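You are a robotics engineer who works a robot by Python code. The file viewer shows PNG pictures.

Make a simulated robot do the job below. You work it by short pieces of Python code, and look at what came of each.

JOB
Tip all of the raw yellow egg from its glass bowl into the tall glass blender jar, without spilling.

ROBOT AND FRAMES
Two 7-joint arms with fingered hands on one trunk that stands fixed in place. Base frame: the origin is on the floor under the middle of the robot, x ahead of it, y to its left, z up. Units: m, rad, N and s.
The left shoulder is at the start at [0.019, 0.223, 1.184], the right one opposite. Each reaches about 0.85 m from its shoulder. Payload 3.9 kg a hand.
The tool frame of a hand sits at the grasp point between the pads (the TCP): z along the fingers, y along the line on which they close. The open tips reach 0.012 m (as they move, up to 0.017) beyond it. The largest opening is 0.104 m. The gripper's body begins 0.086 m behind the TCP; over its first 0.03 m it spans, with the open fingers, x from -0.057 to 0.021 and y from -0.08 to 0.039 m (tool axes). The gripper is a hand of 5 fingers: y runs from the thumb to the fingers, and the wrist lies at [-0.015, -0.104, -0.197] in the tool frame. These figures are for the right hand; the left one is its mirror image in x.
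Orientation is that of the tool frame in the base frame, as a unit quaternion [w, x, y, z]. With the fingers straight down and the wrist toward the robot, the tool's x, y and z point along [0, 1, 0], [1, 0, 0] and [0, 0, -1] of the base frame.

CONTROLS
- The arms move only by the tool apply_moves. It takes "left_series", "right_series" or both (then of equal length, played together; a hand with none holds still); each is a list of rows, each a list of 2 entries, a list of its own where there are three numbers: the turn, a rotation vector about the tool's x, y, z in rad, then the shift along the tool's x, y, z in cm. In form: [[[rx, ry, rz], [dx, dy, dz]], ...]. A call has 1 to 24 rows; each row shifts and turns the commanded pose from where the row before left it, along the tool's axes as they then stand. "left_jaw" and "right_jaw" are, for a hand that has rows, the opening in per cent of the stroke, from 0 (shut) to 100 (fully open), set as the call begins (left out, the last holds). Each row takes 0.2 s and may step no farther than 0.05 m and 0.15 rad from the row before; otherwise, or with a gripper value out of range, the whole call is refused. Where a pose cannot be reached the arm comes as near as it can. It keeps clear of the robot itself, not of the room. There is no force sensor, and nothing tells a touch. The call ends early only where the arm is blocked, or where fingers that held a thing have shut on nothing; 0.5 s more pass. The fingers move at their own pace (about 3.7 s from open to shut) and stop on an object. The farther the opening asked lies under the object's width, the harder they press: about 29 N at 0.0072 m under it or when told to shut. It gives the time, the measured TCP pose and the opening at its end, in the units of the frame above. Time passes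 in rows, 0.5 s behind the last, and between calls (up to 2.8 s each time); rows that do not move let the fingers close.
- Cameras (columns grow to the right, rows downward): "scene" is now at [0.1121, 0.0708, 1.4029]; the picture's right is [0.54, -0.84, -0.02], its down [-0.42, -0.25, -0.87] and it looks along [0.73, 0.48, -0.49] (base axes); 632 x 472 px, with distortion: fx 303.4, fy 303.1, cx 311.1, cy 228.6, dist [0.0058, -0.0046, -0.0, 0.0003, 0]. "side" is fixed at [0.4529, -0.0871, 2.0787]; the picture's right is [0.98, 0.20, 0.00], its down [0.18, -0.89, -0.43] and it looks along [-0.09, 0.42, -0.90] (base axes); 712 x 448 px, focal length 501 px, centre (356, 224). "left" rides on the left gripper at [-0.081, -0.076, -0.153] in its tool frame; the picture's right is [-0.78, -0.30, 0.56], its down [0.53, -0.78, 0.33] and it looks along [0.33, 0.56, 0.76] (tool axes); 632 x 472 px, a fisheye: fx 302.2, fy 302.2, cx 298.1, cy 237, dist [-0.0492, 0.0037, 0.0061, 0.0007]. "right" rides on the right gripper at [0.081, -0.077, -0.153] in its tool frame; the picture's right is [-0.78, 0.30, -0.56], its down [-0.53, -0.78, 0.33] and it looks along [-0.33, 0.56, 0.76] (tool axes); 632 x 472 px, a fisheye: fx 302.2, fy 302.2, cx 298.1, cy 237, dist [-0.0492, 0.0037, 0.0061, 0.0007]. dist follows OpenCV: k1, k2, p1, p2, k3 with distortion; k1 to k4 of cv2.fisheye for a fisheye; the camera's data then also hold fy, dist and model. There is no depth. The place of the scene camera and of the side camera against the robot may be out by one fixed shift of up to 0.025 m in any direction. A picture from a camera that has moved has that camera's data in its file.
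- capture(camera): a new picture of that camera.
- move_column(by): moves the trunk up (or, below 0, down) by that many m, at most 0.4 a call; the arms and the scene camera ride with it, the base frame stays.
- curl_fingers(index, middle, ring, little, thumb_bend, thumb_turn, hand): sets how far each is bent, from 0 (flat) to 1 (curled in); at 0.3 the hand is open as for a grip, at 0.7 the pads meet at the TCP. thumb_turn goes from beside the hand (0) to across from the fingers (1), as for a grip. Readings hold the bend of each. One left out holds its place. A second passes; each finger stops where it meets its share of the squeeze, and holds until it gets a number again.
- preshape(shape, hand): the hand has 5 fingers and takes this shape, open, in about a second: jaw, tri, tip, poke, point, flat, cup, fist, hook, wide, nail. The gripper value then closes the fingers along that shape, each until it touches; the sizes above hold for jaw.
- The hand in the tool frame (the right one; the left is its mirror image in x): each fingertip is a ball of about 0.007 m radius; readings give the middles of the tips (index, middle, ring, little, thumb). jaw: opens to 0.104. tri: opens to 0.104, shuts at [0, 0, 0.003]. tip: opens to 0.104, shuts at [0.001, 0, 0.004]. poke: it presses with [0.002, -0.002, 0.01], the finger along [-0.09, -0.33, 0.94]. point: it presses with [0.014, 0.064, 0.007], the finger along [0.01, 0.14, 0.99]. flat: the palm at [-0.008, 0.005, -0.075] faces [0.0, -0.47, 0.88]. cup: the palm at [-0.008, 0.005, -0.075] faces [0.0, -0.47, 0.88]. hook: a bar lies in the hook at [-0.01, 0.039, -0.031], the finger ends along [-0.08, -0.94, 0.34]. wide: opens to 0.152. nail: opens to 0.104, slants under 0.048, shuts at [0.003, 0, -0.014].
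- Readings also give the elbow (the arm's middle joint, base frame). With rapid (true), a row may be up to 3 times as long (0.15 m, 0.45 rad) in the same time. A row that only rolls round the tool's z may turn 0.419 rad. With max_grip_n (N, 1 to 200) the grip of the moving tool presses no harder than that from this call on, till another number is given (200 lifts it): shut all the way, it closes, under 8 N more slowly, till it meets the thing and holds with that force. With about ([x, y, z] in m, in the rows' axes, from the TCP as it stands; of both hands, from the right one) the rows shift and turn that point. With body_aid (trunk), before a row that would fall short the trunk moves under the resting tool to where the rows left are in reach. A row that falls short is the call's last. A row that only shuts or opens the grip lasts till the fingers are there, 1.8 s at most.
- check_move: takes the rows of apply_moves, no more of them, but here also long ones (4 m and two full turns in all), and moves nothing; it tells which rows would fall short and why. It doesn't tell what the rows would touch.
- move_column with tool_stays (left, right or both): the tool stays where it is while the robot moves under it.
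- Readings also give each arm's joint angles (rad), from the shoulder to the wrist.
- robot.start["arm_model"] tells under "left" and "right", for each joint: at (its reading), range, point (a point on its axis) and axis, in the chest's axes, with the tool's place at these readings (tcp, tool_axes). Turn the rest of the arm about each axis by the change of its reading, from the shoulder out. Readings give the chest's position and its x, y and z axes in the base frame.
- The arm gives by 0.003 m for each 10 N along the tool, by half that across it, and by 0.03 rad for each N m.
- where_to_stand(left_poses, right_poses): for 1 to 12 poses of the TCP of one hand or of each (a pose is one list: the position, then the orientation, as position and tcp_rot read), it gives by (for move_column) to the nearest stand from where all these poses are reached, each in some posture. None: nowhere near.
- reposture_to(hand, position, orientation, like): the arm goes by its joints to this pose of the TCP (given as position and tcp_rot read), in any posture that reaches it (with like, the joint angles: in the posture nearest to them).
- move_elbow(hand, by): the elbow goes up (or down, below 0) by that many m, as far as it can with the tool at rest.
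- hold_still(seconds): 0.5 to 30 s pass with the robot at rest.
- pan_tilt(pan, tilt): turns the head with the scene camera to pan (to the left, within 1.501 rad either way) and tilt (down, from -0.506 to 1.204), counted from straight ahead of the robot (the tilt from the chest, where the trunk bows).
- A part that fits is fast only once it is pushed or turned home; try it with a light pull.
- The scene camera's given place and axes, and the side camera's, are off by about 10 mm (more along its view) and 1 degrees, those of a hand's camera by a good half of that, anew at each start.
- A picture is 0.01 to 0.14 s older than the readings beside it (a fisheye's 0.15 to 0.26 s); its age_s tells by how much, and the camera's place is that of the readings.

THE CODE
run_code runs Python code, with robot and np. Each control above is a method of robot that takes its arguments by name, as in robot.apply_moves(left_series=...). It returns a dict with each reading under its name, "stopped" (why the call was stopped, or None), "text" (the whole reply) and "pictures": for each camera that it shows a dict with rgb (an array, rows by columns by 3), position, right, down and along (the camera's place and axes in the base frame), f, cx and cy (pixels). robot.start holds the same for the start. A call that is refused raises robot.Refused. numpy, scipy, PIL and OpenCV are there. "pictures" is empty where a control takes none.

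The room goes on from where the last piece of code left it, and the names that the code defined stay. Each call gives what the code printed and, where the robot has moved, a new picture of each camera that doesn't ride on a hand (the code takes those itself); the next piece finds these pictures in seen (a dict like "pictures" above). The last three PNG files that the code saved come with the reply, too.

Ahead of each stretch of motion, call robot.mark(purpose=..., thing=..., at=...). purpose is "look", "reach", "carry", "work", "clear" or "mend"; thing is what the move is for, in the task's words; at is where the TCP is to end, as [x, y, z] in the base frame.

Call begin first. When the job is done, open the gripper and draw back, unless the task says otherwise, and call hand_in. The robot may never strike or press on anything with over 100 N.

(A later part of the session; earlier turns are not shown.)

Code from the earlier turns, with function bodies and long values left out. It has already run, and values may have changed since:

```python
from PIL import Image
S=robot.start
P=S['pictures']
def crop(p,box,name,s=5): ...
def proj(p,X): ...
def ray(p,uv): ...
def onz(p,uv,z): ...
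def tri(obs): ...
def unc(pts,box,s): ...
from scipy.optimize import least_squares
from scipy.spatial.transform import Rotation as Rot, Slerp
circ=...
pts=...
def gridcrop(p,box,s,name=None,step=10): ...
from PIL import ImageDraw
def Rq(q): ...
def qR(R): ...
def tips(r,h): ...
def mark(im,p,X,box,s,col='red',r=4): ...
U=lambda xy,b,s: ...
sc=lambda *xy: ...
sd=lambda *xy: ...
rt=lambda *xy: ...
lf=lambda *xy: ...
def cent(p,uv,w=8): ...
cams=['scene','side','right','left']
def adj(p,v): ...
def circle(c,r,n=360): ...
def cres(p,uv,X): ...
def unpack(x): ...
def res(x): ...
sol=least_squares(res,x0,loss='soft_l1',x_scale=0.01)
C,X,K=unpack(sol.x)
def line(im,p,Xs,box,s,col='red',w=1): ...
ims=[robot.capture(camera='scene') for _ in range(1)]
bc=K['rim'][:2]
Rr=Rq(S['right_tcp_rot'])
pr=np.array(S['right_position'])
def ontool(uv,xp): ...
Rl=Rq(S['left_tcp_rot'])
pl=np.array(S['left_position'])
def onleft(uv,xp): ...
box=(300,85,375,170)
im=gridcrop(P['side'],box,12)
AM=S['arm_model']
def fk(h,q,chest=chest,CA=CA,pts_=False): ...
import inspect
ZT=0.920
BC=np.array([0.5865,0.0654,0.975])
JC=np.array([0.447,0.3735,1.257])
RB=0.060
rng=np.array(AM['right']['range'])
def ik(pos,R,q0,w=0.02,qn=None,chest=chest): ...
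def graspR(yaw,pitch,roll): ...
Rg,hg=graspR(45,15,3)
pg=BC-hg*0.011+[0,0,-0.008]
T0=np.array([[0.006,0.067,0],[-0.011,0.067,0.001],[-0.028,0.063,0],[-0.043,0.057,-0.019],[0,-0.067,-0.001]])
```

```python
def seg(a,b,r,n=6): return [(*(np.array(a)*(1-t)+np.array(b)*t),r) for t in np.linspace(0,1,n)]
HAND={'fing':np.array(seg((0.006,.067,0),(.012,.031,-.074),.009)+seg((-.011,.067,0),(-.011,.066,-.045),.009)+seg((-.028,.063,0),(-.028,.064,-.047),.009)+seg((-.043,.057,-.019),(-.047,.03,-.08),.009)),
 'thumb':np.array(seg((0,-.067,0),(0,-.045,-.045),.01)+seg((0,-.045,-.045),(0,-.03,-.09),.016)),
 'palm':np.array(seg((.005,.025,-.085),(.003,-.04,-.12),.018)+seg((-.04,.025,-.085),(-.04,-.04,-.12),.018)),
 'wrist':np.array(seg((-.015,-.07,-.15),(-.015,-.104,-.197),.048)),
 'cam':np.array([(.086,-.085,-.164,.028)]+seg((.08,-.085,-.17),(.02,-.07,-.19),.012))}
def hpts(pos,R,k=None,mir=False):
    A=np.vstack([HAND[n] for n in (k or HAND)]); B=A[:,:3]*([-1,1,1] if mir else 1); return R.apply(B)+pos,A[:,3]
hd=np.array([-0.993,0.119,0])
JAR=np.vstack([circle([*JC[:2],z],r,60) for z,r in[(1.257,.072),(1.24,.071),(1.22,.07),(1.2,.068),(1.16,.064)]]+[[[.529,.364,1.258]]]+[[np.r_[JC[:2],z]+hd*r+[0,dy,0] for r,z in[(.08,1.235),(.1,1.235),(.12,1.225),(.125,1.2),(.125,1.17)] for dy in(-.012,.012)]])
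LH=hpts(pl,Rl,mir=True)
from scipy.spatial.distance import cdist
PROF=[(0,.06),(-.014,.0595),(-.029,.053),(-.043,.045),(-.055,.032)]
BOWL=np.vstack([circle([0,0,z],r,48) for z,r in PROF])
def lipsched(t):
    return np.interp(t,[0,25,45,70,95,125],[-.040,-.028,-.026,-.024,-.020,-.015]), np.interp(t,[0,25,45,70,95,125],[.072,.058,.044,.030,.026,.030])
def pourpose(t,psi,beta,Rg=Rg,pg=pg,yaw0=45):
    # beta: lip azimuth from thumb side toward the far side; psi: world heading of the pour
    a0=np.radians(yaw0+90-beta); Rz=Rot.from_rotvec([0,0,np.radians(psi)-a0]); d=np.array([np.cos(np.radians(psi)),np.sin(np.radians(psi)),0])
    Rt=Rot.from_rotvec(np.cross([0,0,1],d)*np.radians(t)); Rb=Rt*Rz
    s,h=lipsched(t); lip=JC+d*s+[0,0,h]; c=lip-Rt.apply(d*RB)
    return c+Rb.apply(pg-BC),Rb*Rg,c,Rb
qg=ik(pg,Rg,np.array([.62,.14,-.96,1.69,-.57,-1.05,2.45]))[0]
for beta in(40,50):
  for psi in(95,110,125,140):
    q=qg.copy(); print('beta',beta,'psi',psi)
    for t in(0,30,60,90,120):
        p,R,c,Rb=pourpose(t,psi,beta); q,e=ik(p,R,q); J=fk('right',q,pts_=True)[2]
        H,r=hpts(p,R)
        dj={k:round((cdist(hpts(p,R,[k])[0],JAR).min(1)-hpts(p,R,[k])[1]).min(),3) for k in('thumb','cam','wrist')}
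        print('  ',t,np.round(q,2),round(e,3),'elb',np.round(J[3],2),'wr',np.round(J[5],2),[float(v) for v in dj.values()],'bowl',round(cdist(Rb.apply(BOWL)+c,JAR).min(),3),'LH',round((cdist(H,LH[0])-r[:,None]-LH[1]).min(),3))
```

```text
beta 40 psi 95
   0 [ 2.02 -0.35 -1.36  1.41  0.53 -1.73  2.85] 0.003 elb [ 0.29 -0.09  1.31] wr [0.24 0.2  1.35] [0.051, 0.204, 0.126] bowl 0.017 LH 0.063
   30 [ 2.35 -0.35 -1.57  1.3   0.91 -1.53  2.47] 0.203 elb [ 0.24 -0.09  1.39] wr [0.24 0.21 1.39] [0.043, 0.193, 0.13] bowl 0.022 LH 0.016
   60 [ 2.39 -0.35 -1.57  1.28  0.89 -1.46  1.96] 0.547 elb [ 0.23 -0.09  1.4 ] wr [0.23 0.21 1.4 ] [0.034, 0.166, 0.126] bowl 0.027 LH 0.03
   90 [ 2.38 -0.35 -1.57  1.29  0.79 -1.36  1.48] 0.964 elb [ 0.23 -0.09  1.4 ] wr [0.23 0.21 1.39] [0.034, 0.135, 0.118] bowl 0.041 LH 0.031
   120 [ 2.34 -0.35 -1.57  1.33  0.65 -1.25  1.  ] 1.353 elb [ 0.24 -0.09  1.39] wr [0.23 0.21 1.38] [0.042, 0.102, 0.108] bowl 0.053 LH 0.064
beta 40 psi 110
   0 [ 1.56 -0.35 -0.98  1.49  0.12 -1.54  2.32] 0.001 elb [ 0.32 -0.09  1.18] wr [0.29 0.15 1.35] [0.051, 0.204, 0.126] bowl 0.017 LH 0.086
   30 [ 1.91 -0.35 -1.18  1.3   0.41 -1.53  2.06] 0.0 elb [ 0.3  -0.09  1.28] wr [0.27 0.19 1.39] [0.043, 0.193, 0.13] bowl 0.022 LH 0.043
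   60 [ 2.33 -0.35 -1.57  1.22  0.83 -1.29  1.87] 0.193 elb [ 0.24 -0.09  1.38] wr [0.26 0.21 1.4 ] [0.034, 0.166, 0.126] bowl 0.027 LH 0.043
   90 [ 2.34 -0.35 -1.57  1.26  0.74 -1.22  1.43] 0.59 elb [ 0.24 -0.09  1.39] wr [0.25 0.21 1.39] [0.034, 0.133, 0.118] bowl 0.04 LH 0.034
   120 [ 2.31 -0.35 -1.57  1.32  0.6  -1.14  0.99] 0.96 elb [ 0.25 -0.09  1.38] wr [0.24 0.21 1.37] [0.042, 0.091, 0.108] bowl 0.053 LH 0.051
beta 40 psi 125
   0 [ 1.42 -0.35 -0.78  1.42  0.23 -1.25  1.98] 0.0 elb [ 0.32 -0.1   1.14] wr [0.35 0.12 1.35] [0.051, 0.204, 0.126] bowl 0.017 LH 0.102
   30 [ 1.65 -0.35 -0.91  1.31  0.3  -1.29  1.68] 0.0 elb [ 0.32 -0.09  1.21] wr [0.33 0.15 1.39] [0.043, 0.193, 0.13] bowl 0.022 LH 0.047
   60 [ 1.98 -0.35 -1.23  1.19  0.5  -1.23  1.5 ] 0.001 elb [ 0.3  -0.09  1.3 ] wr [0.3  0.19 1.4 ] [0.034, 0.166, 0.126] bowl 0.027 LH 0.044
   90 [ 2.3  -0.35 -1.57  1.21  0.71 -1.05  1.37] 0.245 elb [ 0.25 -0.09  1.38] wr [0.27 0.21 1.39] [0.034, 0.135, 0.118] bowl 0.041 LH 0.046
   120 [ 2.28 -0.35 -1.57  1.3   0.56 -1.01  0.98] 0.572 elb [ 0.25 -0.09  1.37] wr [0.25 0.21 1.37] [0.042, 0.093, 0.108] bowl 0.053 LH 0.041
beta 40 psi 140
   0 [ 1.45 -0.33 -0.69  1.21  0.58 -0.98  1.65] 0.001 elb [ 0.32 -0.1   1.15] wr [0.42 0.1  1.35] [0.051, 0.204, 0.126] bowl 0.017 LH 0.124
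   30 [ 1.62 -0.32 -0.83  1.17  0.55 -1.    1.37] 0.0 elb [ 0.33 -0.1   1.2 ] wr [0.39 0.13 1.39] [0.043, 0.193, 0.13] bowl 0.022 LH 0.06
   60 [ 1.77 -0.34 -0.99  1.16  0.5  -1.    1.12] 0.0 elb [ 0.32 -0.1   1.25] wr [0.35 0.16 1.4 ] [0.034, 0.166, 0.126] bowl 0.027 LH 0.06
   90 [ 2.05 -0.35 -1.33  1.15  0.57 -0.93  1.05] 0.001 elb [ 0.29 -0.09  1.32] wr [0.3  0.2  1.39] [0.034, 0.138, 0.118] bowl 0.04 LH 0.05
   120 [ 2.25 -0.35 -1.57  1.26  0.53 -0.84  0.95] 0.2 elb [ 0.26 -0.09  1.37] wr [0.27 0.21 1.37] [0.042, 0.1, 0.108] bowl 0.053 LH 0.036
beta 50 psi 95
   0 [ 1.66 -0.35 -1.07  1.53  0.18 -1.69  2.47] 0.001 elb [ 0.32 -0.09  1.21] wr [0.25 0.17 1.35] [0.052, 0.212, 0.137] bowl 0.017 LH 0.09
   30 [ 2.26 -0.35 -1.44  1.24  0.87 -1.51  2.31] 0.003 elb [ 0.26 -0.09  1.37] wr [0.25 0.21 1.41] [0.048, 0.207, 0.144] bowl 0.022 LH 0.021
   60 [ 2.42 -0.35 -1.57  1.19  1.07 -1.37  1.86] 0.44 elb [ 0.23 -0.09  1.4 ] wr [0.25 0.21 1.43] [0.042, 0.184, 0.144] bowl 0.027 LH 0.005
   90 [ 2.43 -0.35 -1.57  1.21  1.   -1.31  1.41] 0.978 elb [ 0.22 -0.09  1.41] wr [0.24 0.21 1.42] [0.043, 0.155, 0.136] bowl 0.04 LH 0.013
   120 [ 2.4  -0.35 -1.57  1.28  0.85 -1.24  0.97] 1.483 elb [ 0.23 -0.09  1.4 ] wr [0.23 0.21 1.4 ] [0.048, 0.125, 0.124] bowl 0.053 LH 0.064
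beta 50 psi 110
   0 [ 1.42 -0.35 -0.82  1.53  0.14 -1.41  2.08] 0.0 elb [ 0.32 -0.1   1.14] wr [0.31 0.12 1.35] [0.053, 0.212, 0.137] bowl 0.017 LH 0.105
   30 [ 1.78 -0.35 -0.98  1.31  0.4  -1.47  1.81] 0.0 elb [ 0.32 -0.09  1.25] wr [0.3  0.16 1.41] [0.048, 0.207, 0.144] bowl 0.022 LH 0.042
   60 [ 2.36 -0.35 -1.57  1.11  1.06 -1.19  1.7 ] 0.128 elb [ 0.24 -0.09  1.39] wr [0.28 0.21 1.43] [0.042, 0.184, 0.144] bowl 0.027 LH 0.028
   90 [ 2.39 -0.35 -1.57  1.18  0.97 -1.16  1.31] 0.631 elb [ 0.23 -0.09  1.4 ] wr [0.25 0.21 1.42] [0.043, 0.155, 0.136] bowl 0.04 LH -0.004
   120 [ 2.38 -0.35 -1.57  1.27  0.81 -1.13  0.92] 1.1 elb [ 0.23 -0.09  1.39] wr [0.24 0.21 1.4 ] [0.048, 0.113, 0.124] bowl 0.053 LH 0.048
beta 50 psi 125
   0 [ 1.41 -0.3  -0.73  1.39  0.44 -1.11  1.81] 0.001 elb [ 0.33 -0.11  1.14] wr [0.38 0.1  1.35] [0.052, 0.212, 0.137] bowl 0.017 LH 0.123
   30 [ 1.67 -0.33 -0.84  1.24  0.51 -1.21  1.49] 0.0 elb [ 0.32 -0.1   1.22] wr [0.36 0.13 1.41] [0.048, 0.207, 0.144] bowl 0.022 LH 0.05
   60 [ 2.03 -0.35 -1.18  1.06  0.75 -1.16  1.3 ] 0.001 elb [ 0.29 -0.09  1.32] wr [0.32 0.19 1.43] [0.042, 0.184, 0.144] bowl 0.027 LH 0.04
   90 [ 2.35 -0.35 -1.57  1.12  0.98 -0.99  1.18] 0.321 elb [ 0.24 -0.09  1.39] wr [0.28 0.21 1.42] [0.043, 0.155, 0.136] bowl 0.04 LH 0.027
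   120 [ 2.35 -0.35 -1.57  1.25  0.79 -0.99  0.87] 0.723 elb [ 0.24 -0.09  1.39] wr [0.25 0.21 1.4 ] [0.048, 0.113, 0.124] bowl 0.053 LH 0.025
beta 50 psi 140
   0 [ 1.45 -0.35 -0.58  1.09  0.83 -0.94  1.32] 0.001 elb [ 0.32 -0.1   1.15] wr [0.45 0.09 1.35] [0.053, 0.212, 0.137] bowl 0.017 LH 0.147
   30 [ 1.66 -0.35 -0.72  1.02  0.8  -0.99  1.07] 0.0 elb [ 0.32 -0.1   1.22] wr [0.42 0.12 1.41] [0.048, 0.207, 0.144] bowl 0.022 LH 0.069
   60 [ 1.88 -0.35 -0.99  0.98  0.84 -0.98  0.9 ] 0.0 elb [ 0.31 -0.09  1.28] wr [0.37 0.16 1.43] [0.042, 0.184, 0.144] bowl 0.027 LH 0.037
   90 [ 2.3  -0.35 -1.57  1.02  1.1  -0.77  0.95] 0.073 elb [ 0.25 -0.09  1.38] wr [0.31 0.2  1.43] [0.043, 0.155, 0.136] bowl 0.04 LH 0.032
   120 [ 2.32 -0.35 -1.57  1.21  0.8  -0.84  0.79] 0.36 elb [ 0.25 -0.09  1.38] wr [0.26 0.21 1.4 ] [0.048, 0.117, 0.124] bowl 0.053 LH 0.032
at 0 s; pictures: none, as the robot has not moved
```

```python
def rows_from(p,R,poses):
    rows=[]
    for p2,R2 in poses:
        rows.append([(R.inv()*R2).as_rotvec().tolist(),(R.inv().apply(np.array(p2)-p)*100).tolist()]); p,R=np.array(p2),R2
    return rows
for beta,ps in[(42,(135,165)),(42,(140,175)),(45,(130,170))]:
    q=qg.copy(); print(beta,ps)
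    for t in(0,30,60,90,120,135):
        psi=np.interp(t,[0,135],ps)
        p,R,c,Rb=pourpose(t,psi,beta); qn=q.copy(); qn[1]=0.3; q,e=ik(p,R,q,qn=qn); J=fk('right',q,pts_=True)[2]
        H,r=hpts(p,R)
        dj={k:round((cdist(hpts(p,R,[k])[0],JAR).min(1)-hpts(p,R,[k])[1]).min(),3) for k in('thumb','cam','wrist','fing')}
        print('  ',t,np.round(q,2),round(e,3),'elb',np.round(J[3],2),'wr',np.round(J[5],2),[float(v) for v in dj.values()],'bowl',round(cdist(Rb.apply(BOWL)+c,JAR).min(),3),'LH',round((cdist(H,LH[0])-r[:,None]-LH[1]).min(),3))
ppre=pg-hg*0.075+[0,0,0.03]
poses=[(ppre,Rg),(pg,Rg),(pg+[0,0,.1],Rg)]+[pourpose(t,np.interp(t,[0,135],(135,165)),42)[:2] for t in(0,30,60,90,120,135)]
r=robot.check_move(right_series=rows_from(pr,Rr,poses)); print(r)
```

```text
42 (135, 165)
   0 [ 1.45 -0.3  -0.74  1.29  0.52 -1.03  1.77] 0.001 elb [ 0.33 -0.11  1.15] wr [0.4  0.1  1.35] [0.051, 0.206, 0.128, 0.09] bowl 0.017 LH 0.121
   30 [ 1.69 -0.27 -0.92  1.12  0.73 -0.91  1.35] 0.0 elb [ 0.33 -0.12  1.22] wr [0.4  0.12 1.39] [0.043, 0.196, 0.133, 0.107] bowl 0.022 LH 0.064
   60 [ 1.86 -0.28 -1.1   1.05  0.85 -0.77  0.97] 0.0 elb [ 0.32 -0.11  1.27] wr [0.38 0.15 1.41] [0.035, 0.17, 0.13, 0.119] bowl 0.027 LH 0.056
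   90 [ 1.98 -0.29 -1.28  1.1   0.84 -0.64  0.71] 0.0 elb [ 0.3  -0.11  1.3 ] wr [0.35 0.17 1.4 ] [0.036, 0.141, 0.122, 0.137] bowl 0.04 LH 0.056
   120 [ 2.05 -0.27 -1.41  1.24  0.62 -0.52  0.57] 0.0 elb [ 0.3  -0.12  1.32] wr [0.32 0.18 1.38] [0.043, 0.122, 0.111, 0.121] bowl 0.053 LH 0.036
   135 [ 2.03 -0.25 -1.46  1.32  0.42 -0.48  0.52] 0.0 elb [ 0.3  -0.12  1.32] wr [0.31 0.18 1.35] [0.044, 0.115, 0.102, 0.101] bowl 0.052 LH 0.051
42 (140, 175)
   0 [ 1.46 -0.32 -0.7   1.19  0.64 -0.95  1.61] 0.001 elb [ 0.33 -0.11  1.16] wr [0.42 0.1  1.35] [0.051, 0.206, 0.128, 0.09] bowl 0.017 LH 0.129
   30 [ 1.68 -0.31 -0.86  1.    0.89 -0.83  1.12] 0.0 elb [ 0.33 -0.11  1.22] wr [0.43 0.12 1.39] [0.043, 0.196, 0.133, 0.104] bowl 0.022 LH 0.073
   60 [ 1.82 -0.32 -1.01  0.93  1.04 -0.7   0.65] 0.0 elb [ 0.32 -0.1   1.26] wr [0.41 0.14 1.41] [0.035, 0.17, 0.13, 0.118] bowl 0.027 LH 0.06
   90 [ 1.9  -0.29 -1.18  1.02  1.08 -0.54  0.32] 0.0 elb [ 0.31 -0.11  1.28] wr [0.38 0.16 1.4 ] [0.036, 0.141, 0.122, 0.137] bowl 0.04 LH 0.061
   120 [ 1.95 -0.23 -1.33  1.2   0.92 -0.36  0.15] 0.0 elb [ 0.31 -0.13  1.3 ] wr [0.35 0.16 1.38] [0.043, 0.122, 0.111, 0.121] bowl 0.053 LH 0.039
   135 [ 1.92 -0.21 -1.37  1.29  0.74 -0.27  0.07] 0.0 elb [ 0.32 -0.14  1.29] wr [0.34 0.16 1.35] [0.044, 0.114, 0.102, 0.101] bowl 0.052 LH 0.051
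45 (130, 170)
   0 [ 1.44 -0.29 -0.76  1.35  0.46 -1.08  1.82] 0.001 elb [ 0.33 -0.11  1.15] wr [0.39 0.1  1.35] [0.051, 0.208, 0.132, 0.089] bowl 0.017 LH 0.12
   30 [ 1.7  -0.28 -0.91  1.12  0.74 -0.95  1.34] 0.0 elb [ 0.33 -0.12  1.23] wr [0.4  0.12 1.4 ] [0.045, 0.2, 0.137, 0.107] bowl 0.022 LH 0.063
   60 [ 1.86 -0.31 -1.05  0.99  0.92 -0.81  0.86] 0.0 elb [ 0.31 -0.11  1.27] wr [0.39 0.15 1.42] [0.038, 0.175, 0.135, 0.118] bowl 0.027 LH 0.05
   90 [ 1.97 -0.31 -1.22  1.03  0.97 -0.66  0.52] 0.0 elb [ 0.3 -0.1  1.3] wr [0.36 0.17 1.41] [0.038, 0.146, 0.127, 0.134] bowl 0.04 LH 0.055
   120 [ 2.03 -0.27 -1.37  1.2   0.8  -0.49  0.35] 0.0 elb [ 0.3  -0.12  1.32] wr [0.32 0.18 1.39] [0.045, 0.126, 0.116, 0.119] bowl 0.053 LH 0.035
   135 [ 2.01 -0.24 -1.41  1.3   0.6  -0.42  0.3 ] 0.0 elb [ 0.31 -0.13  1.31] wr [0.32 0.17 1.36] [0.045, 0.118, 0.106, 0.101] bowl 0.052 LH 0.049
{'stopped': None, 'text': 'every row is in reach\nright fingertips at the last pose, as now bent (base frame): [[0.398, 0.419, 1.364], [0.407, 0.416, 1.379], [0.411, 0.409, 1.394], [0.404, 0.393, 1.41], [0.444, 0.325, 1.312]]', 'every row is in reach': '', 'right fingertips at the last pose, as now bent (base frame)': [[0.398, 0.419, 1.364], [0.407, 0.416, 1.379], [0.411, 0.409, 1.394], [0.404, 0.393, 1.41], [0.444, 0.325, 1.312]], 'pictures': {}}
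at 0 s; pictures: scene, side
```

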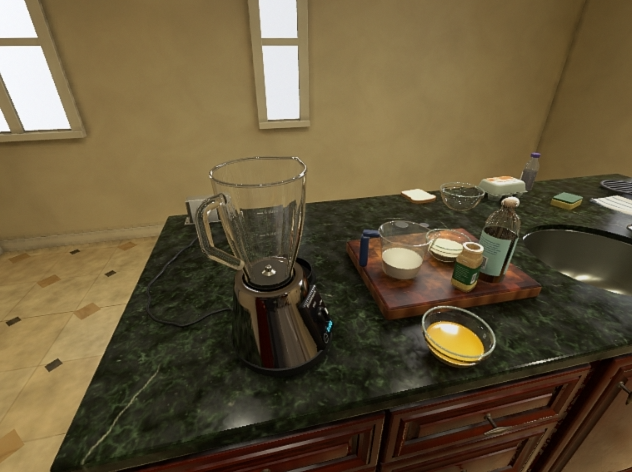

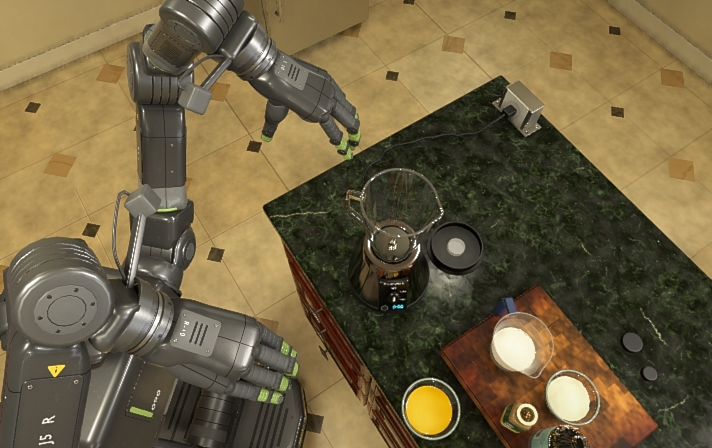

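```python
YAW=48
Rg,hg=graspR(YAW,9,6); pg=BC-hg*0.011+[0,0,-0.004]
print('tip heights',(Rg.apply(T0)+pg)[:,2]-ZT)
H,r=hpts(pg,Rg); 
for k in HAND:
    H,r=hpts(pg,Rg,[k]); i=np.argmin(H[:,2]-r); print(k,round(H[i,2]-r[i]-ZT,3),'beyond edge',round((0.565-H[i,0]-H[i,1])/1.414,3))
def ease(n,a=0.25):
    t=(np.arange(n*20)+.5)/(n*20); v=np.minimum(1,np.minimum(t,1-t)/a); v=np.sin(v*np.pi/2); s=np.cumsum(v)/v.sum(); return s[19::20]
def bez(cp,s):
    cp=[np.array(c,float) for c in cp]
    while len(cp)>1: cp=[a*(1-s)+b*s for a,b in zip(cp[:-1],cp[1:])]
    return cp[0]
def bezpath(cp,ss):
    u=np.linspace(0,1,300); Q=np.array([bez(cp,x) for x in u]); L=np.r_[0,np.cumsum(np.linalg.norm(np.diff(Q,axis=0),axis=1))]
    return [bez(cp,np.interp(s*L[-1],L,u)) for s in ss]
def slerp(Ra,Rb,s): return Ra*Rot.from_rotvec((Ra.inv()*Rb).as_rotvec()*s)
ppre=pg-hg*0.065+[0,0,0.018]
ss=ease(22)
poses=list(zip(bezpath([pr,pr+[.08,-.02,-.15],ppre-hg*0.06+[0,0,.07],ppre],ss),[slerp(Rr,Rg,s) for s in ss]))
rows=rows_from(pr,Rr,poses)
def lim(rows): return max(np.linalg.norm(a) for a,b in rows),max(np.linalg.norm(b) for a,b in rows)
print(lim(rows))
q=np.array(S['right_joint angles'])
for p,R in poses:
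    H,r=hpts(p,R); q,e=ik(p,R,q); print(np.round(p,3),round((H[:,2]-r).min()-ZT,3),np.round(q,2),np.round(fk('right',q,pts_=True)[2][5],2))
print(robot.check_move(right_series=rows)['text'])
```

```text
tip heights [0.0639 0.047  0.0301 0.0177 0.0442]
fing 0.009 beyond edge -0.028
thumb 0.034 beyond edge -0.047
palm 0.008 beyond edge 0.076
wrist 0.004 beyond edge 0.104
cam 0.081 beyond edge 0.138
(np.float64(0.08512805056908627), np.float64(3.0746770449111267))
[0.302 0.014 1.481] 0.551 [ 2.77  0.09 -1.45  1.02  1.96 -1.96  1.05] [ 0.2  -0.    1.68]
[0.308 0.013 1.47 ] 0.539 [ 2.75  0.13 -1.45  1.11  1.95 -1.91  1.12] [ 0.2  -0.01  1.67]
[0.317 0.011 1.453] 0.52 [ 2.72  0.2  -1.46  1.24  1.94 -1.84  1.21] [ 0.2  -0.02  1.64]
[0.329 0.008 1.43 ] 0.496 [ 2.69  0.27 -1.46  1.39  1.92 -1.76  1.33] [ 0.21 -0.03  1.62]
[0.342 0.005 1.403] 0.468 [ 2.65  0.35 -1.48  1.54  1.88 -1.66  1.45] [ 0.22 -0.04  1.58]
[0.355 0.002 1.376] 0.438 [ 2.61  0.41 -1.5   1.69  1.82 -1.57  1.58] [ 0.22 -0.05  1.55]
[ 0.368 -0.001  1.348] 0.409 [ 2.57  0.48 -1.52  1.82  1.74 -1.48  1.71] [ 0.23 -0.06  1.51]
[ 0.381 -0.004  1.32 ] 0.38 [ 2.52  0.53 -1.55  1.94  1.64 -1.4   1.84] [ 0.23 -0.07  1.47]
[ 0.394 -0.007  1.293] 0.352 [ 2.47  0.57 -1.59  2.05  1.51 -1.33  1.99] [ 0.24 -0.08  1.44]
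[ 0.407 -0.009  1.265] 0.323 [ 2.41  0.6  -1.63  2.15  1.36 -1.29  2.14] [ 0.25 -0.09  1.4 ]
[ 0.419 -0.011  1.237] 0.294 [ 2.34  0.63 -1.67  2.23  1.19 -1.26  2.29] [ 0.25 -0.1   1.36]
[ 0.432 -0.012  1.209] 0.266 [ 2.25  0.64 -1.72  2.29  1.   -1.26  2.44] [ 0.26 -0.1   1.32]
[ 0.445 -0.013  1.181] 0.238 [ 2.15  0.65 -1.76  2.33  0.79 -1.27  2.58] [ 0.26 -0.1   1.28]
[ 0.458 -0.014  1.153] 0.21 [ 2.03  0.65 -1.81  2.35  0.59 -1.3   2.71] [ 0.27 -0.11  1.24]
[ 0.47  -0.014  1.125] 0.18 [ 1.92  0.64 -1.85  2.34  0.38 -1.33  2.82] [ 0.28 -0.11  1.19]
[ 0.483 -0.013  1.097] 0.149 [ 1.8   0.62 -1.89  2.3   0.19 -1.35  2.92] [ 0.29 -0.1   1.15]
[ 0.496 -0.011  1.069] 0.117 [ 1.61  0.61 -1.85  2.25  0.   -1.37  2.95] [ 0.3  -0.1   1.11]
[ 0.508 -0.008  1.043] 0.088 [ 1.4   0.6  -1.76  2.17 -0.18 -1.36  2.95] [ 0.3  -0.09  1.07]
[ 0.519 -0.003  1.02 ] 0.062 [ 1.22  0.58 -1.66  2.08 -0.33 -1.32  2.95] [ 0.31 -0.09  1.04]
[0.528 0.002 1.003] 0.041 [ 1.08  0.55 -1.56  2.   -0.44 -1.27  2.95] [ 0.32 -0.08  1.01]
[0.534 0.007 0.992] 0.027 [ 0.99  0.51 -1.5   1.95 -0.51 -1.24  2.95] [ 0.32 -0.07  1.  ]
[0.536 0.009 0.989] 0.022 [ 0.96  0.5  -1.47  1.93 -0.54 -1.23  2.95] [ 0.33 -0.07  0.99]
every row is in reach
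right fingertips at the last pose, as now bent (base frame): [[0.582, -0.028, 1.002], [0.583, -0.032, 0.985], [0.58, -0.038, 0.969], [0.565, -0.053, 0.957], [0.495, 0.048, 0.984]]
at 0 s; pictures: scene, side
```

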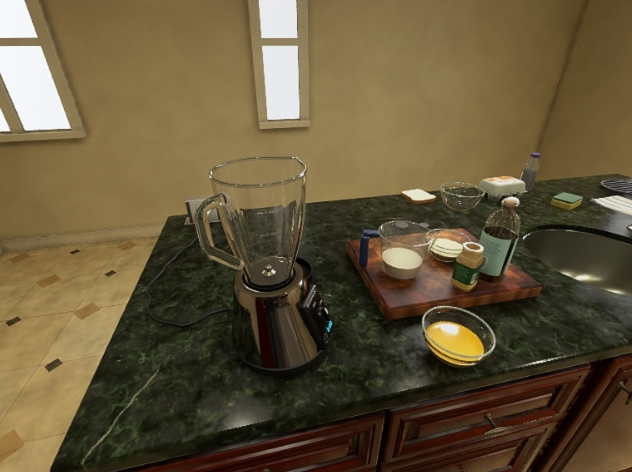

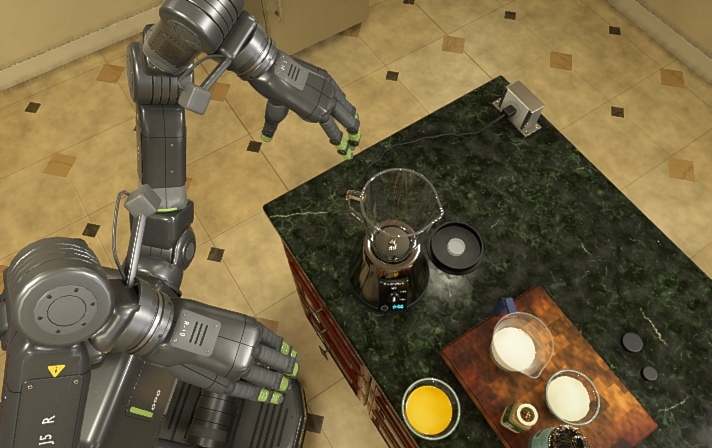

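```python
robot.mark(purpose='reach',thing='glass bowl of egg',at=pg.tolist())
r=robot.preshape(shape='wide',hand='right'); print(r['text'])
r=robot.apply_moves(right_series=rows); print(r['text'])
cmd=poses[-1]; last=r
def snap(*cs): 
    out={}
    for c in cs: out.update(robot.capture(camera=c)['pictures'])
    return out
P1=snap('right','left','scene','side'); S1=r
crop(P1['right'],(0,0,632,472),'a.png',2)
```

```text
time_s: 0.9
left_position: [0.3054, 0.3104, 1.4862]
left_tcp_rot: [0.001, 0.707, 0.707, -0.001]
left_gripper_width: 0.104
left_shape: jaw
left_bend: [0.3, 0.3, 0.3, 0.3, 0.3, 0.97]
left_fingertips: [[-0.006, 0.0586, 0.0031], [0.0103, 0.0589, 0.0046], [0.0282, 0.06, -0.0002], [0.0426, 0.0572, -0.0192], [-0.0001, -0.0591, 0.0025]]
left_joint angles: [0.026, 2.466, 0.916, 1.21, 2.201, -1.815, 0.379]
left_elbow: [0.0307, 0.4163, 1.4493]
right_position: [0.3008, 0.0147, 1.4849]
right_tcp_rot: [0.001, 0.707, 0.707, -0.001]
right_gripper_width: 0.1493
right_shape: wide
right_bend: [0.14, 0.18, 0.16, 0.04, 0.0, 1.0]
right_fingertips: [[0.0067, 0.0821, -0.013], [-0.0109, 0.0803, -0.0107], [-0.028, 0.0787, -0.0125], [-0.0451, 0.075, -0.0333], [0.0002, -0.0829, -0.014]]
right_joint angles: [2.737, 0.073, -1.379, 0.993, 1.885, -2.009, 1.038]
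right_elbow: [0.1544, -0.2254, 1.4832]
trunk travel left (down, up): [-0.299, 0.092]
chest position: [-0.0207, 0.0026, 1.1849]
chest axes: [[0.9995, 0.0, -0.0314], [0.0, 1.0, -0.0015], [0.0314, 0.0015, 0.9995]]
head pan, tilt: [0.572, 0.48]
time_s: 6.3
left_position: [0.3065, 0.31, 1.4856]
left_tcp_rot: [0.0, 0.707, 0.707, -0.001]
left_gripper_width: 0.104
left_shape: jaw
left_bend: [0.3, 0.3, 0.3, 0.3, 0.3, 0.97]
left_fingertips: [[-0.006, 0.0586, 0.0031], [0.0103, 0.0589, 0.0046], [0.0282, 0.06, -0.0002], [0.0426, 0.0572, -0.0192], [-0.0001, -0.0591, 0.0025]]
left_joint angles: [0.026, 2.464, 0.916, 1.208, 2.201, -1.815, 0.377]
left_elbow: [0.0327, 0.4133, 1.4472]
right_position: [0.5364, 0.0073, 0.9889]
right_tcp_rot: [-0.229, 0.679, 0.341, 0.609]
right_gripper_width: 0.152
right_shape: wide
right_bend: [0.14, 0.16, 0.13, 0.0, 0.0, 1.0]
right_fingertips: [[0.006, 0.0825, -0.0144], [-0.011, 0.083, -0.0139], [-0.0283, 0.083, -0.0168], [-0.0455, 0.0768, -0.0364], [0.0001, -0.0837, -0.0151]]
right_joint angles: [0.869, 0.496, -1.361, 1.93, -0.562, -1.168, 2.873]
right_elbow: [0.2427, -0.3626, 0.987]
right joints allow a turn about the tool's z of: [2.094, -5.585]
trunk travel left (down, up): [-0.299, 0.092]
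chest position: [-0.0205, 0.0019, 1.1844]
chest axes: [[0.9995, 0.0, -0.0322], [0.0, 1.0, -0.0009], [0.0322, 0.0009, 0.9995]]
head pan, tilt: [0.572, 0.48]
at 6 s; pictures: scene, side, a.png
```

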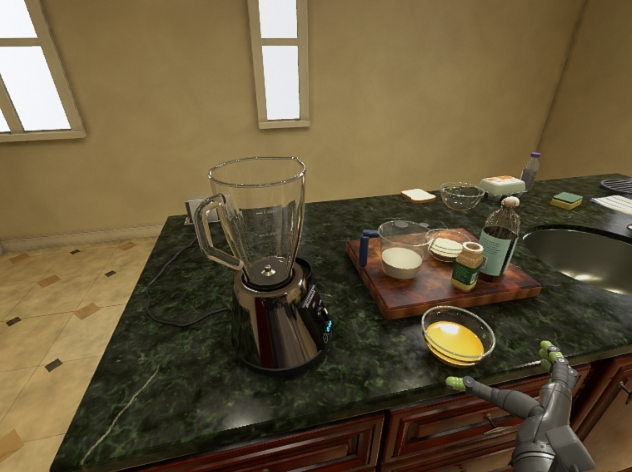

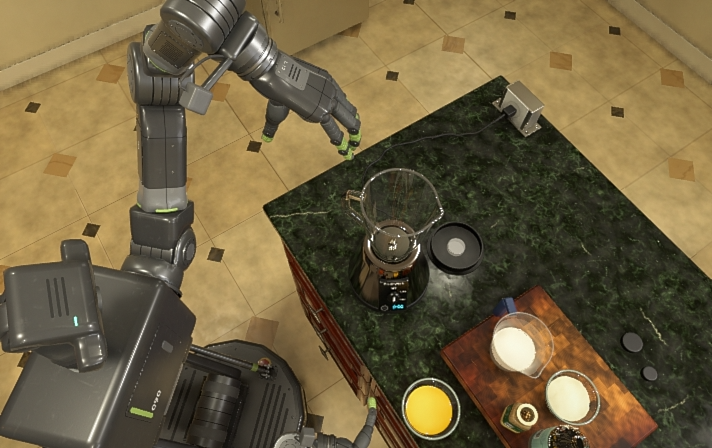

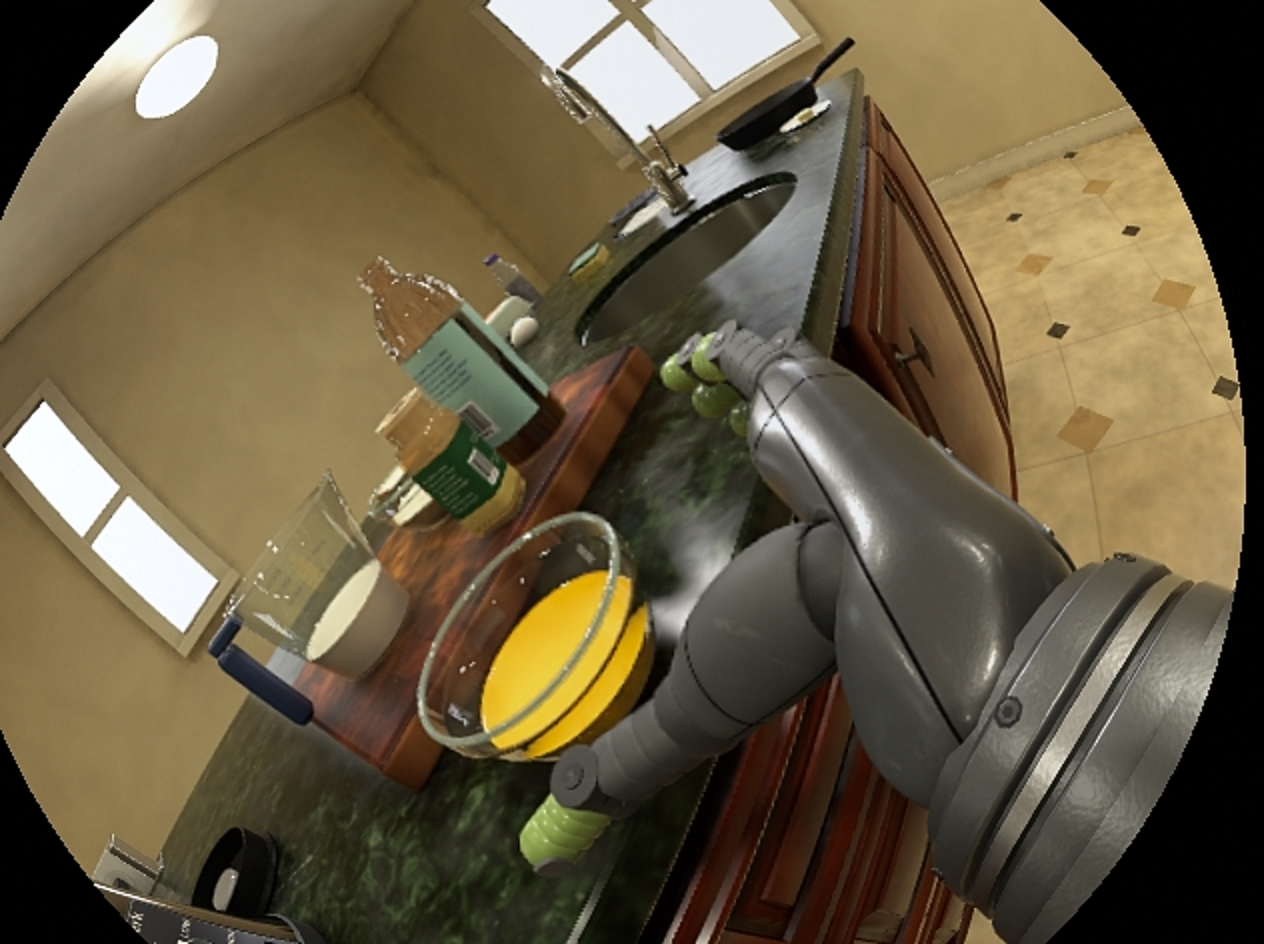

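```python
def cal(k,p,x=None):
    x=sol.x if x is None else x
    i=cams.index(k); v=x[6*i:6*i+6]
    A0=np.array([P[k][a] for a in('right','down','along')]); A1=np.array([p[a] for a in('right','down','along')])
    M=A1.T@A0; return adj(p,np.r_[M@v[:3],M@v[3:]])
C1={k:cal(k,p) for k,p in P1.items()}
box=(195,240,345,445); im=gridcrop(P1['right'],box,6); im2=im.copy()
for z,r in [(0.9743,0.0583),(0.960,0.058),(0.9458,0.0489),(0.932,0.044),(0.92,0.03)]: line(im2,C1['right'],circle([*bc,z],r),box,6)
mark(im2,C1['right'],tips(S1,'right'),box,6)
W=Image.new('RGB',(1800,1230)); W.paste(im,(0,0)); W.paste(im2,(900,0)); W.save('a.png')
box=(410,295,600,460); im=gridcrop(P1['scene'],box,7); line(im,C1['scene'],circle(K['rim'][:3],K['rim'][3]),box,7); mark(im,C1['scene'],tips(S1,'right'),box,7); im.save('b.png')
W=Image.new('RGB',(1800,900))
box=(420,135,550,245); im=gridcrop(P1['left'],box,8); line(im,C1['left'],circle(K['rim'][:3],K['rim'][3]),box,8); mark(im,C1['left'],tips(S1,'right'),box,8); W.paste(im,(0,0))
box=(345,365,470,448); im=gridcrop(P1['side'],box,6); line(im,C1['side'],circle(K['rim'][:3],K['rim'][3]),box,6); mark(im,C1['side'],tips(S1,'right'),box,6); W.paste(im,(1045,0)); W.save('c.png')
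```

```text
at 6 s; pictures: a.png, b.png, c.png
```

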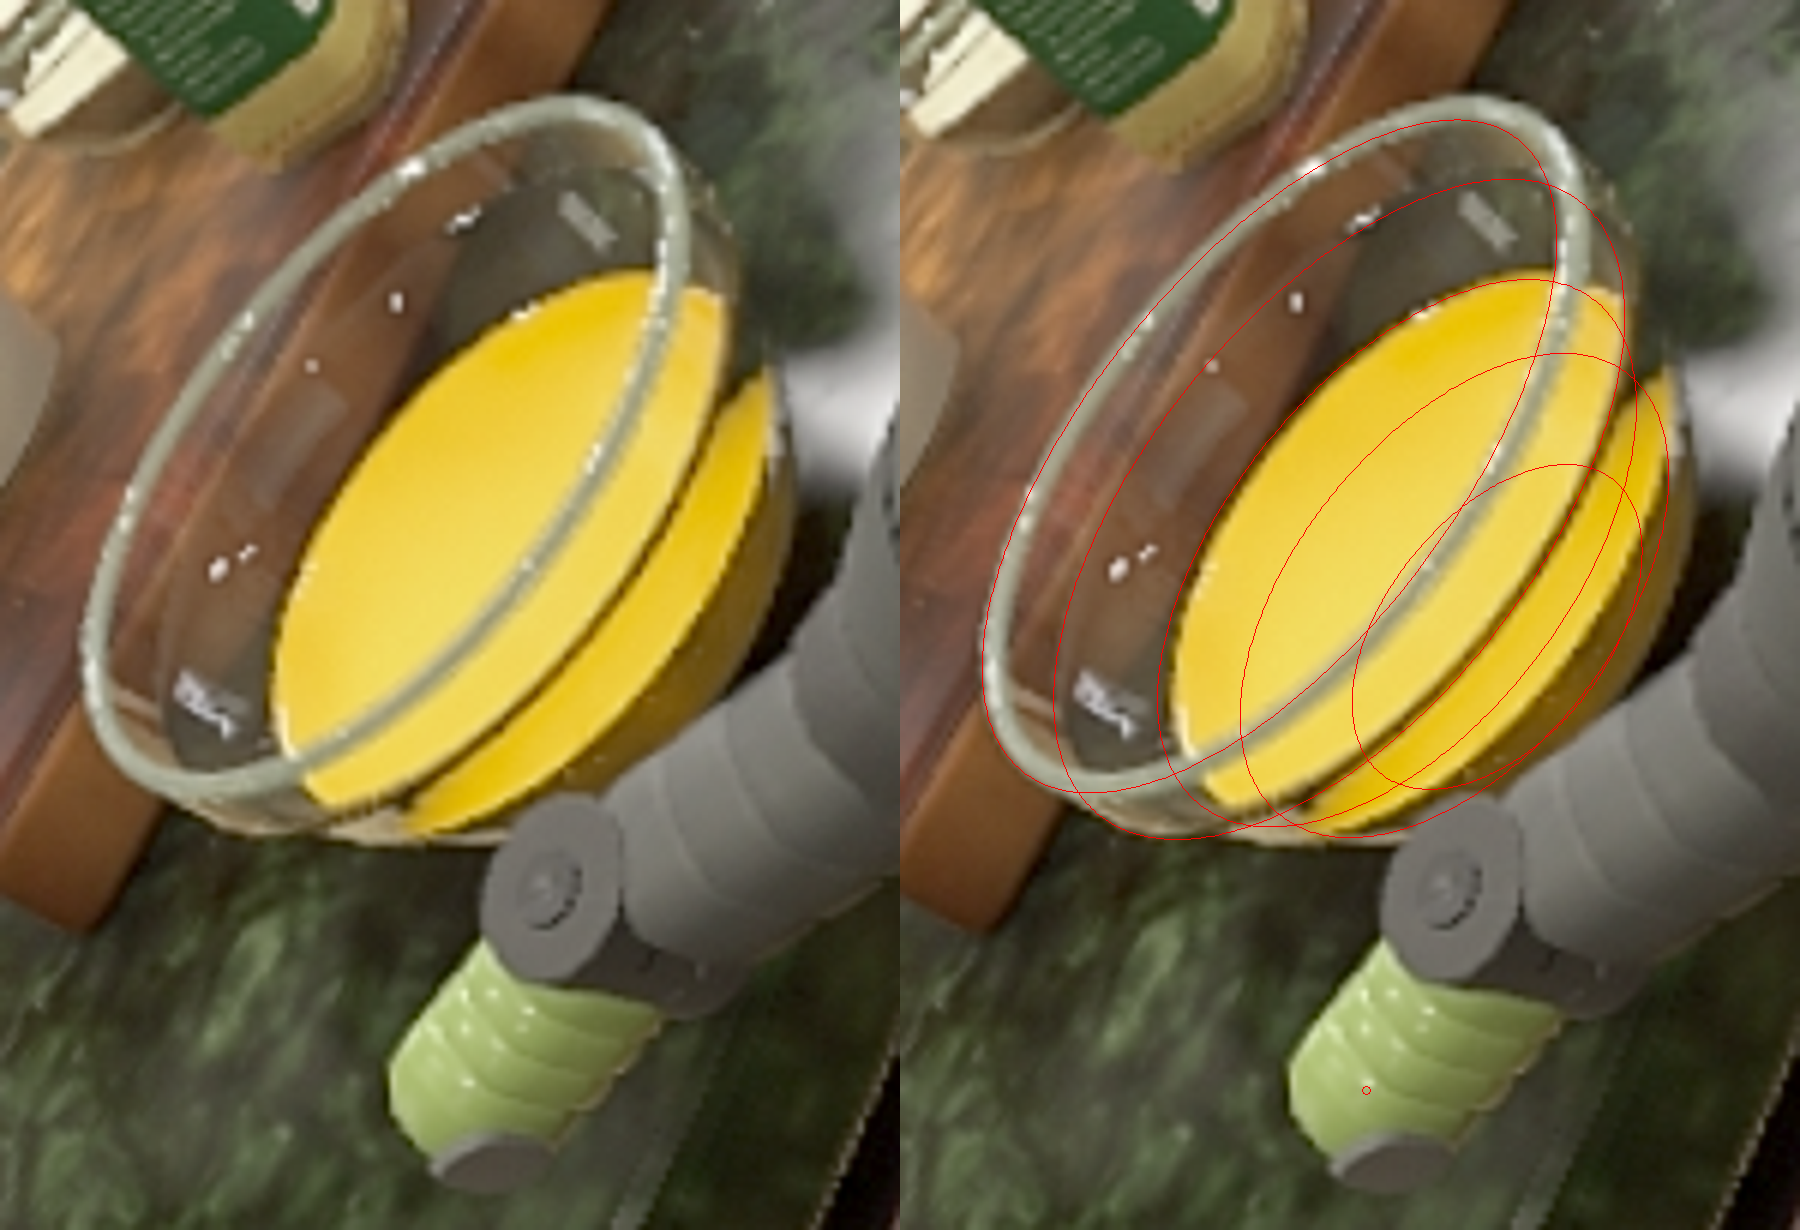

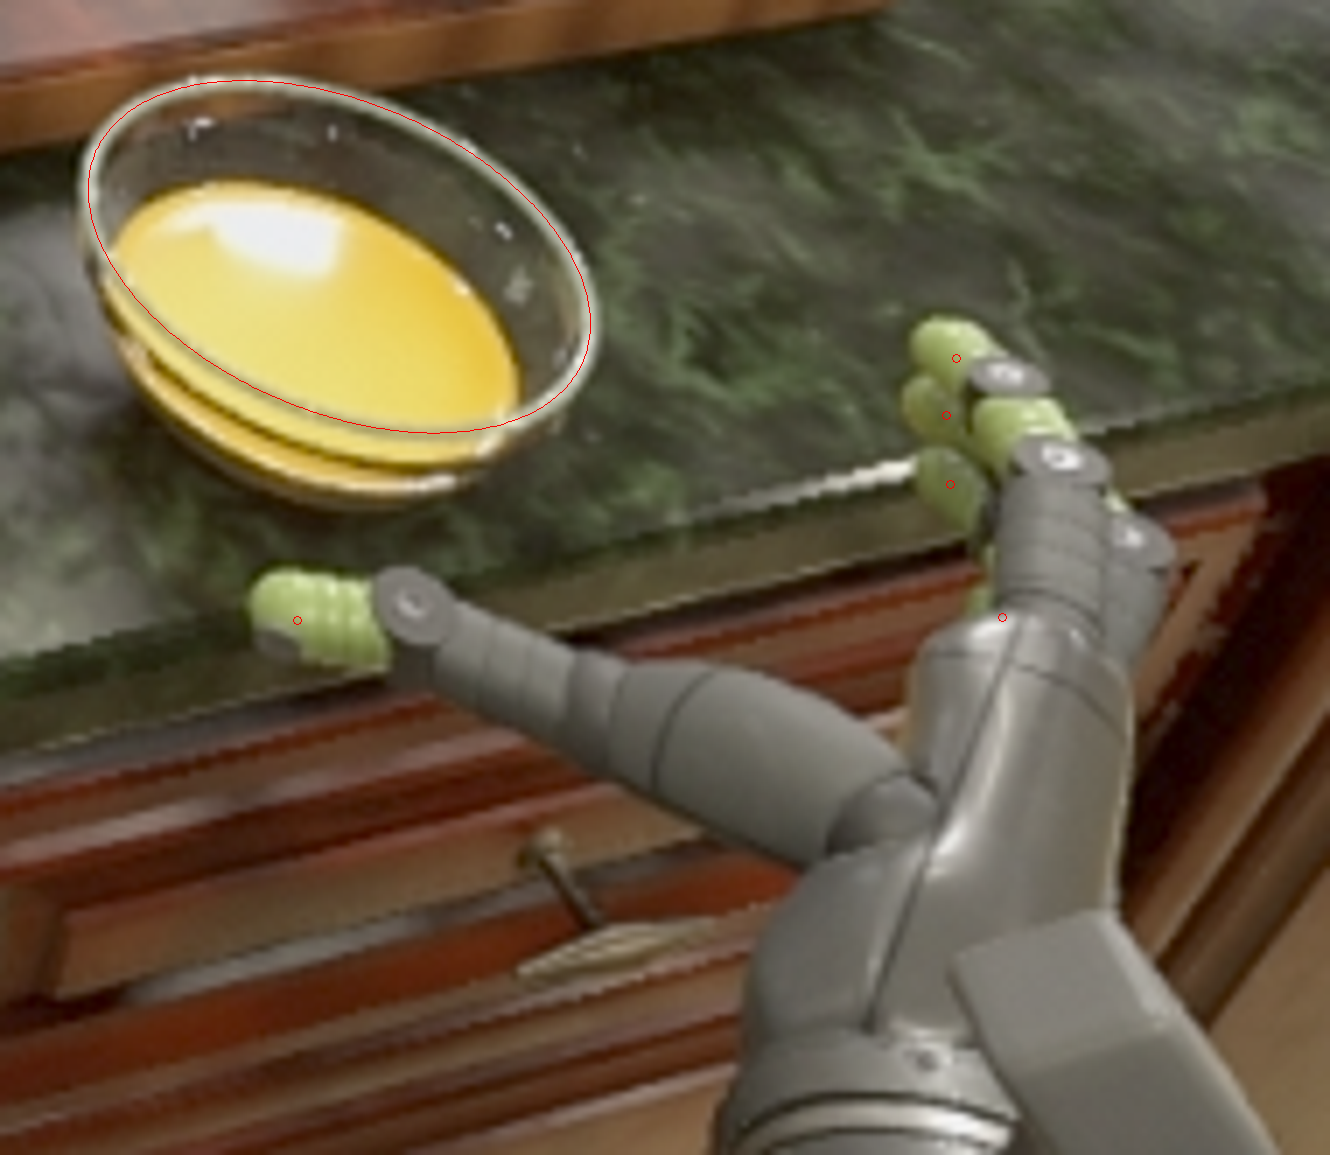

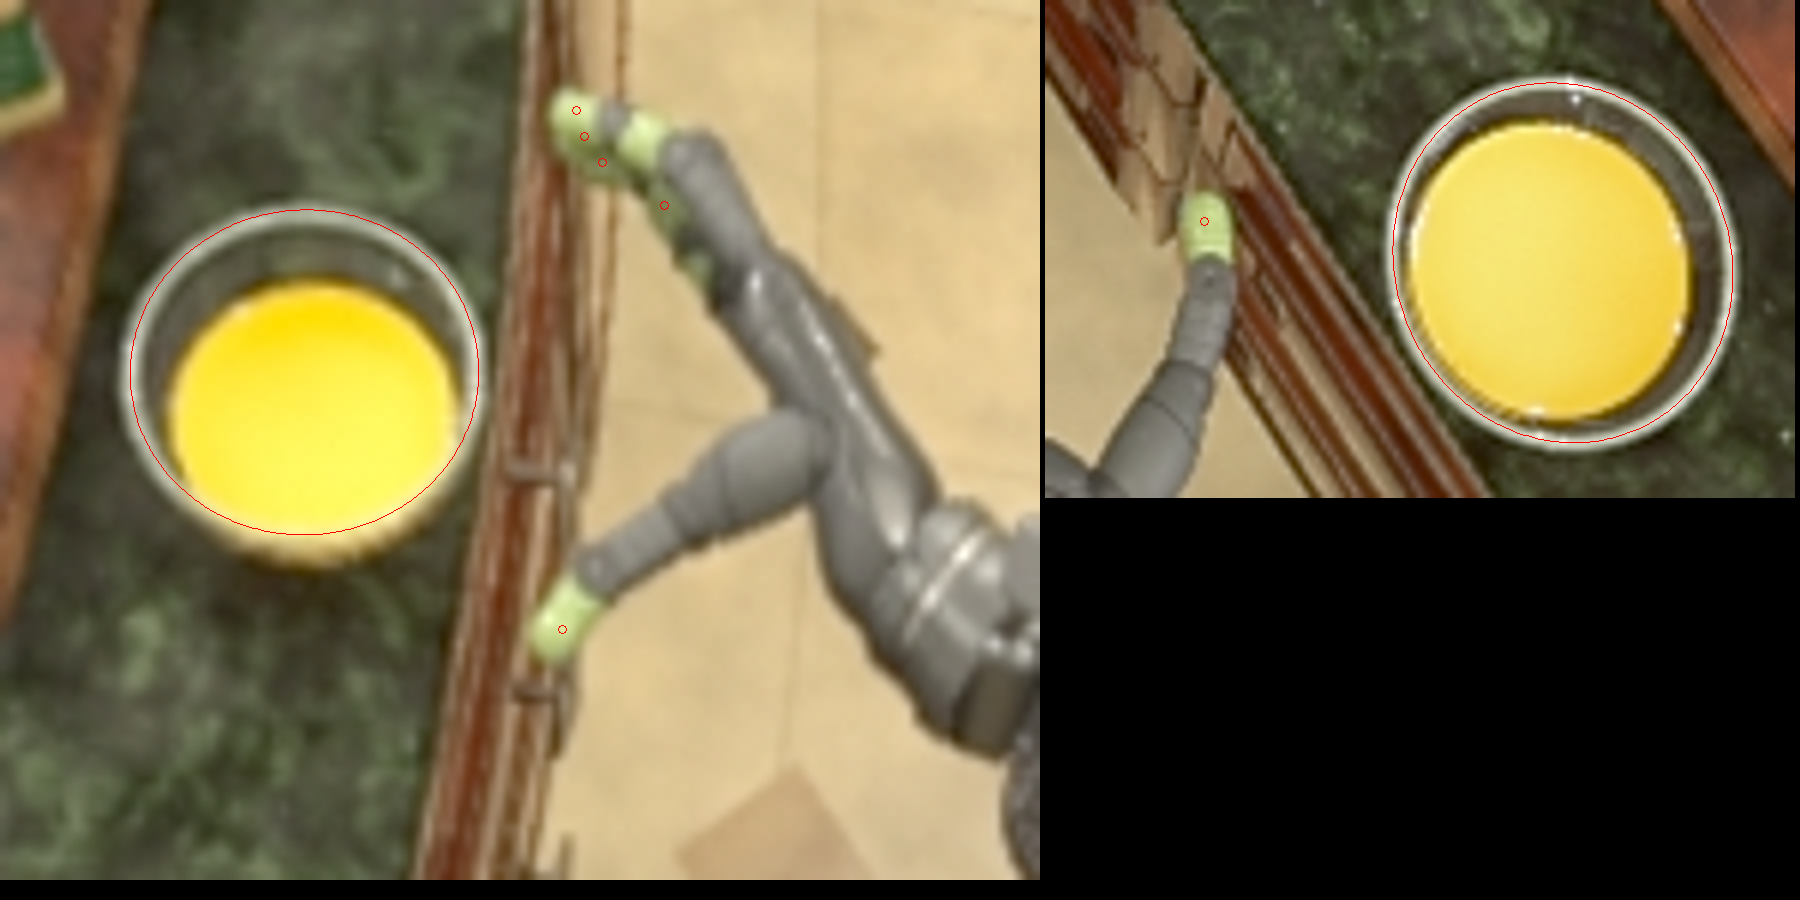

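```python
rimR=unc([(95,660),(125,515),(175,420),(245,320),(330,232),(412,168),(490,125),(570,106),(630,122),(665,170),(678,245),(655,345),(605,460),(535,570),(450,660),(380,720),(290,768),(200,785),(130,755),(103,710)],(195,240),6)
stepR=unc([(722,395),(690,480),(630,585),(560,665),(480,735),(400,790),(340,813)],(195,240),6)
eggR=unc([(272,690),(305,570),(380,430),(450,362),(520,312),(630,270),(720,295),(765,470),(720,565),(640,675),(560,755),(470,820),(320,802)],(195,240),6)
f=lambda v:np.r_[cres(C1['right'],rimR,circle(v[:3],v[3]))/0.5,cres(C['side'],circ['rim']['side'],circle(v[:3],v[3]))/1.5,cres(C['left'],circ['rim']['left'],circle(v[:3],v[3]))/1.2,cres(C['scene'],circ['rim']['scene'],circle(v[:3],v[3]))/1.5]
s=least_squares(f,K['rim'],x_scale=.01); print('rim',s.x,np.abs(s.fun).max()); rim=s.x
s=least_squares(lambda v:cres(C1['right'],stepR,circle([*rim[:2],v[0]],v[1])),[.96,.058],x_scale=.01); print('step',s.x)
s=least_squares(lambda v:cres(C1['right'],eggR,circle([*rim[:2],v[0]],v[1])),[.946,.049],x_scale=.01); print('egg',s.x)
R1=Rq(S1['right_tcp_rot']); p1=np.array(S1['right_position'])
for n,a,b in [('tIP',(410,603),(572,775)),('iDIP',(1008,375),(688,349)),('iPIP',(1060,458),(722,340)),('mPIP',(1130,538),(785,338))]:
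    w,e=tri([(C1['scene'],U(a,(410,295),7)),(C1['right'],U(b,(0,0),2))]); print(n,R1.inv().apply(w-p1),e)
def ont(p,uv,xp):
    d=R1.inv().apply(ray(p,uv)[0]); o=R1.inv().apply(p['position']-p1); return o+d*(xp-o[0])/d[0]
for n,a,x in[('tMCP',(600,705),0),('thenar',(750,750),0),('tCMC',(900,840),0),('iMCP',(1045,640),.009),('palm edge',(920,680),.012),('palm edge2',(912,770),.012)]: print(n,ont(C1['scene'],U(a,(410,295),7),x))
print('board low corner',tri([(C1['right'],np.array([417,790])/2),(C['scene'],pts['bAl']['scene']),(C['left'],pts['bAl']['left']),(C['right'],pts['bAl']['right'])]))
print('edge',onz(C1['scene'],unc([(50,690),(600,545),(800,490),(1200,400)],(410,295),7),.92).sum(1)-.92)
print(p1-cmd[0],(cmd[1].inv()*R1).as_rotvec())
```

```text
rim [0.5889 0.0635 0.9729 0.0591] 1.2221485237587268
step [0.9593 0.0573]
egg [0.943  0.0504]
tIP [ 0.0044 -0.0638 -0.0232] [array([-0.1,  0.2]), array([-0.3, -0.5])]
iDIP [ 0.0123  0.0816 -0.0271] [array([0.8, 0.1]), array([-0.7,  1.1])]
iPIP [ 0.0135  0.0692 -0.0485] [array([1.1, 0.3]), array([-1.1,  1.4])]
mPIP [-0.0038  0.0794 -0.0583] [array([2.1, 0.9]), array([-2.5,  2.2])]
tMCP [ 0.     -0.0448 -0.052 ]
thenar [ 0.     -0.0278 -0.0692]
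tCMC [-0.     -0.0192 -0.0919]
iMCP [ 0.009   0.0315 -0.0754]
palm edge [ 0.012   0.002  -0.0757]
palm edge2 [ 0.012  -0.0149 -0.089 ]
board low corner (array([0.5972, 0.1922, 0.9209]), [array([ 0.3, -0.2]), array([-0.2,  0.1]), array([ 0.5, -0.7]), array([-0.8, -0.3])])
edge [0.5626 0.5694 0.5729 0.5728]
[ 0.0008 -0.0016 -0.0001] [ 0.0036  0.0021 -0.0003]
at 6 s; pictures: none, as the robot has not moved
```

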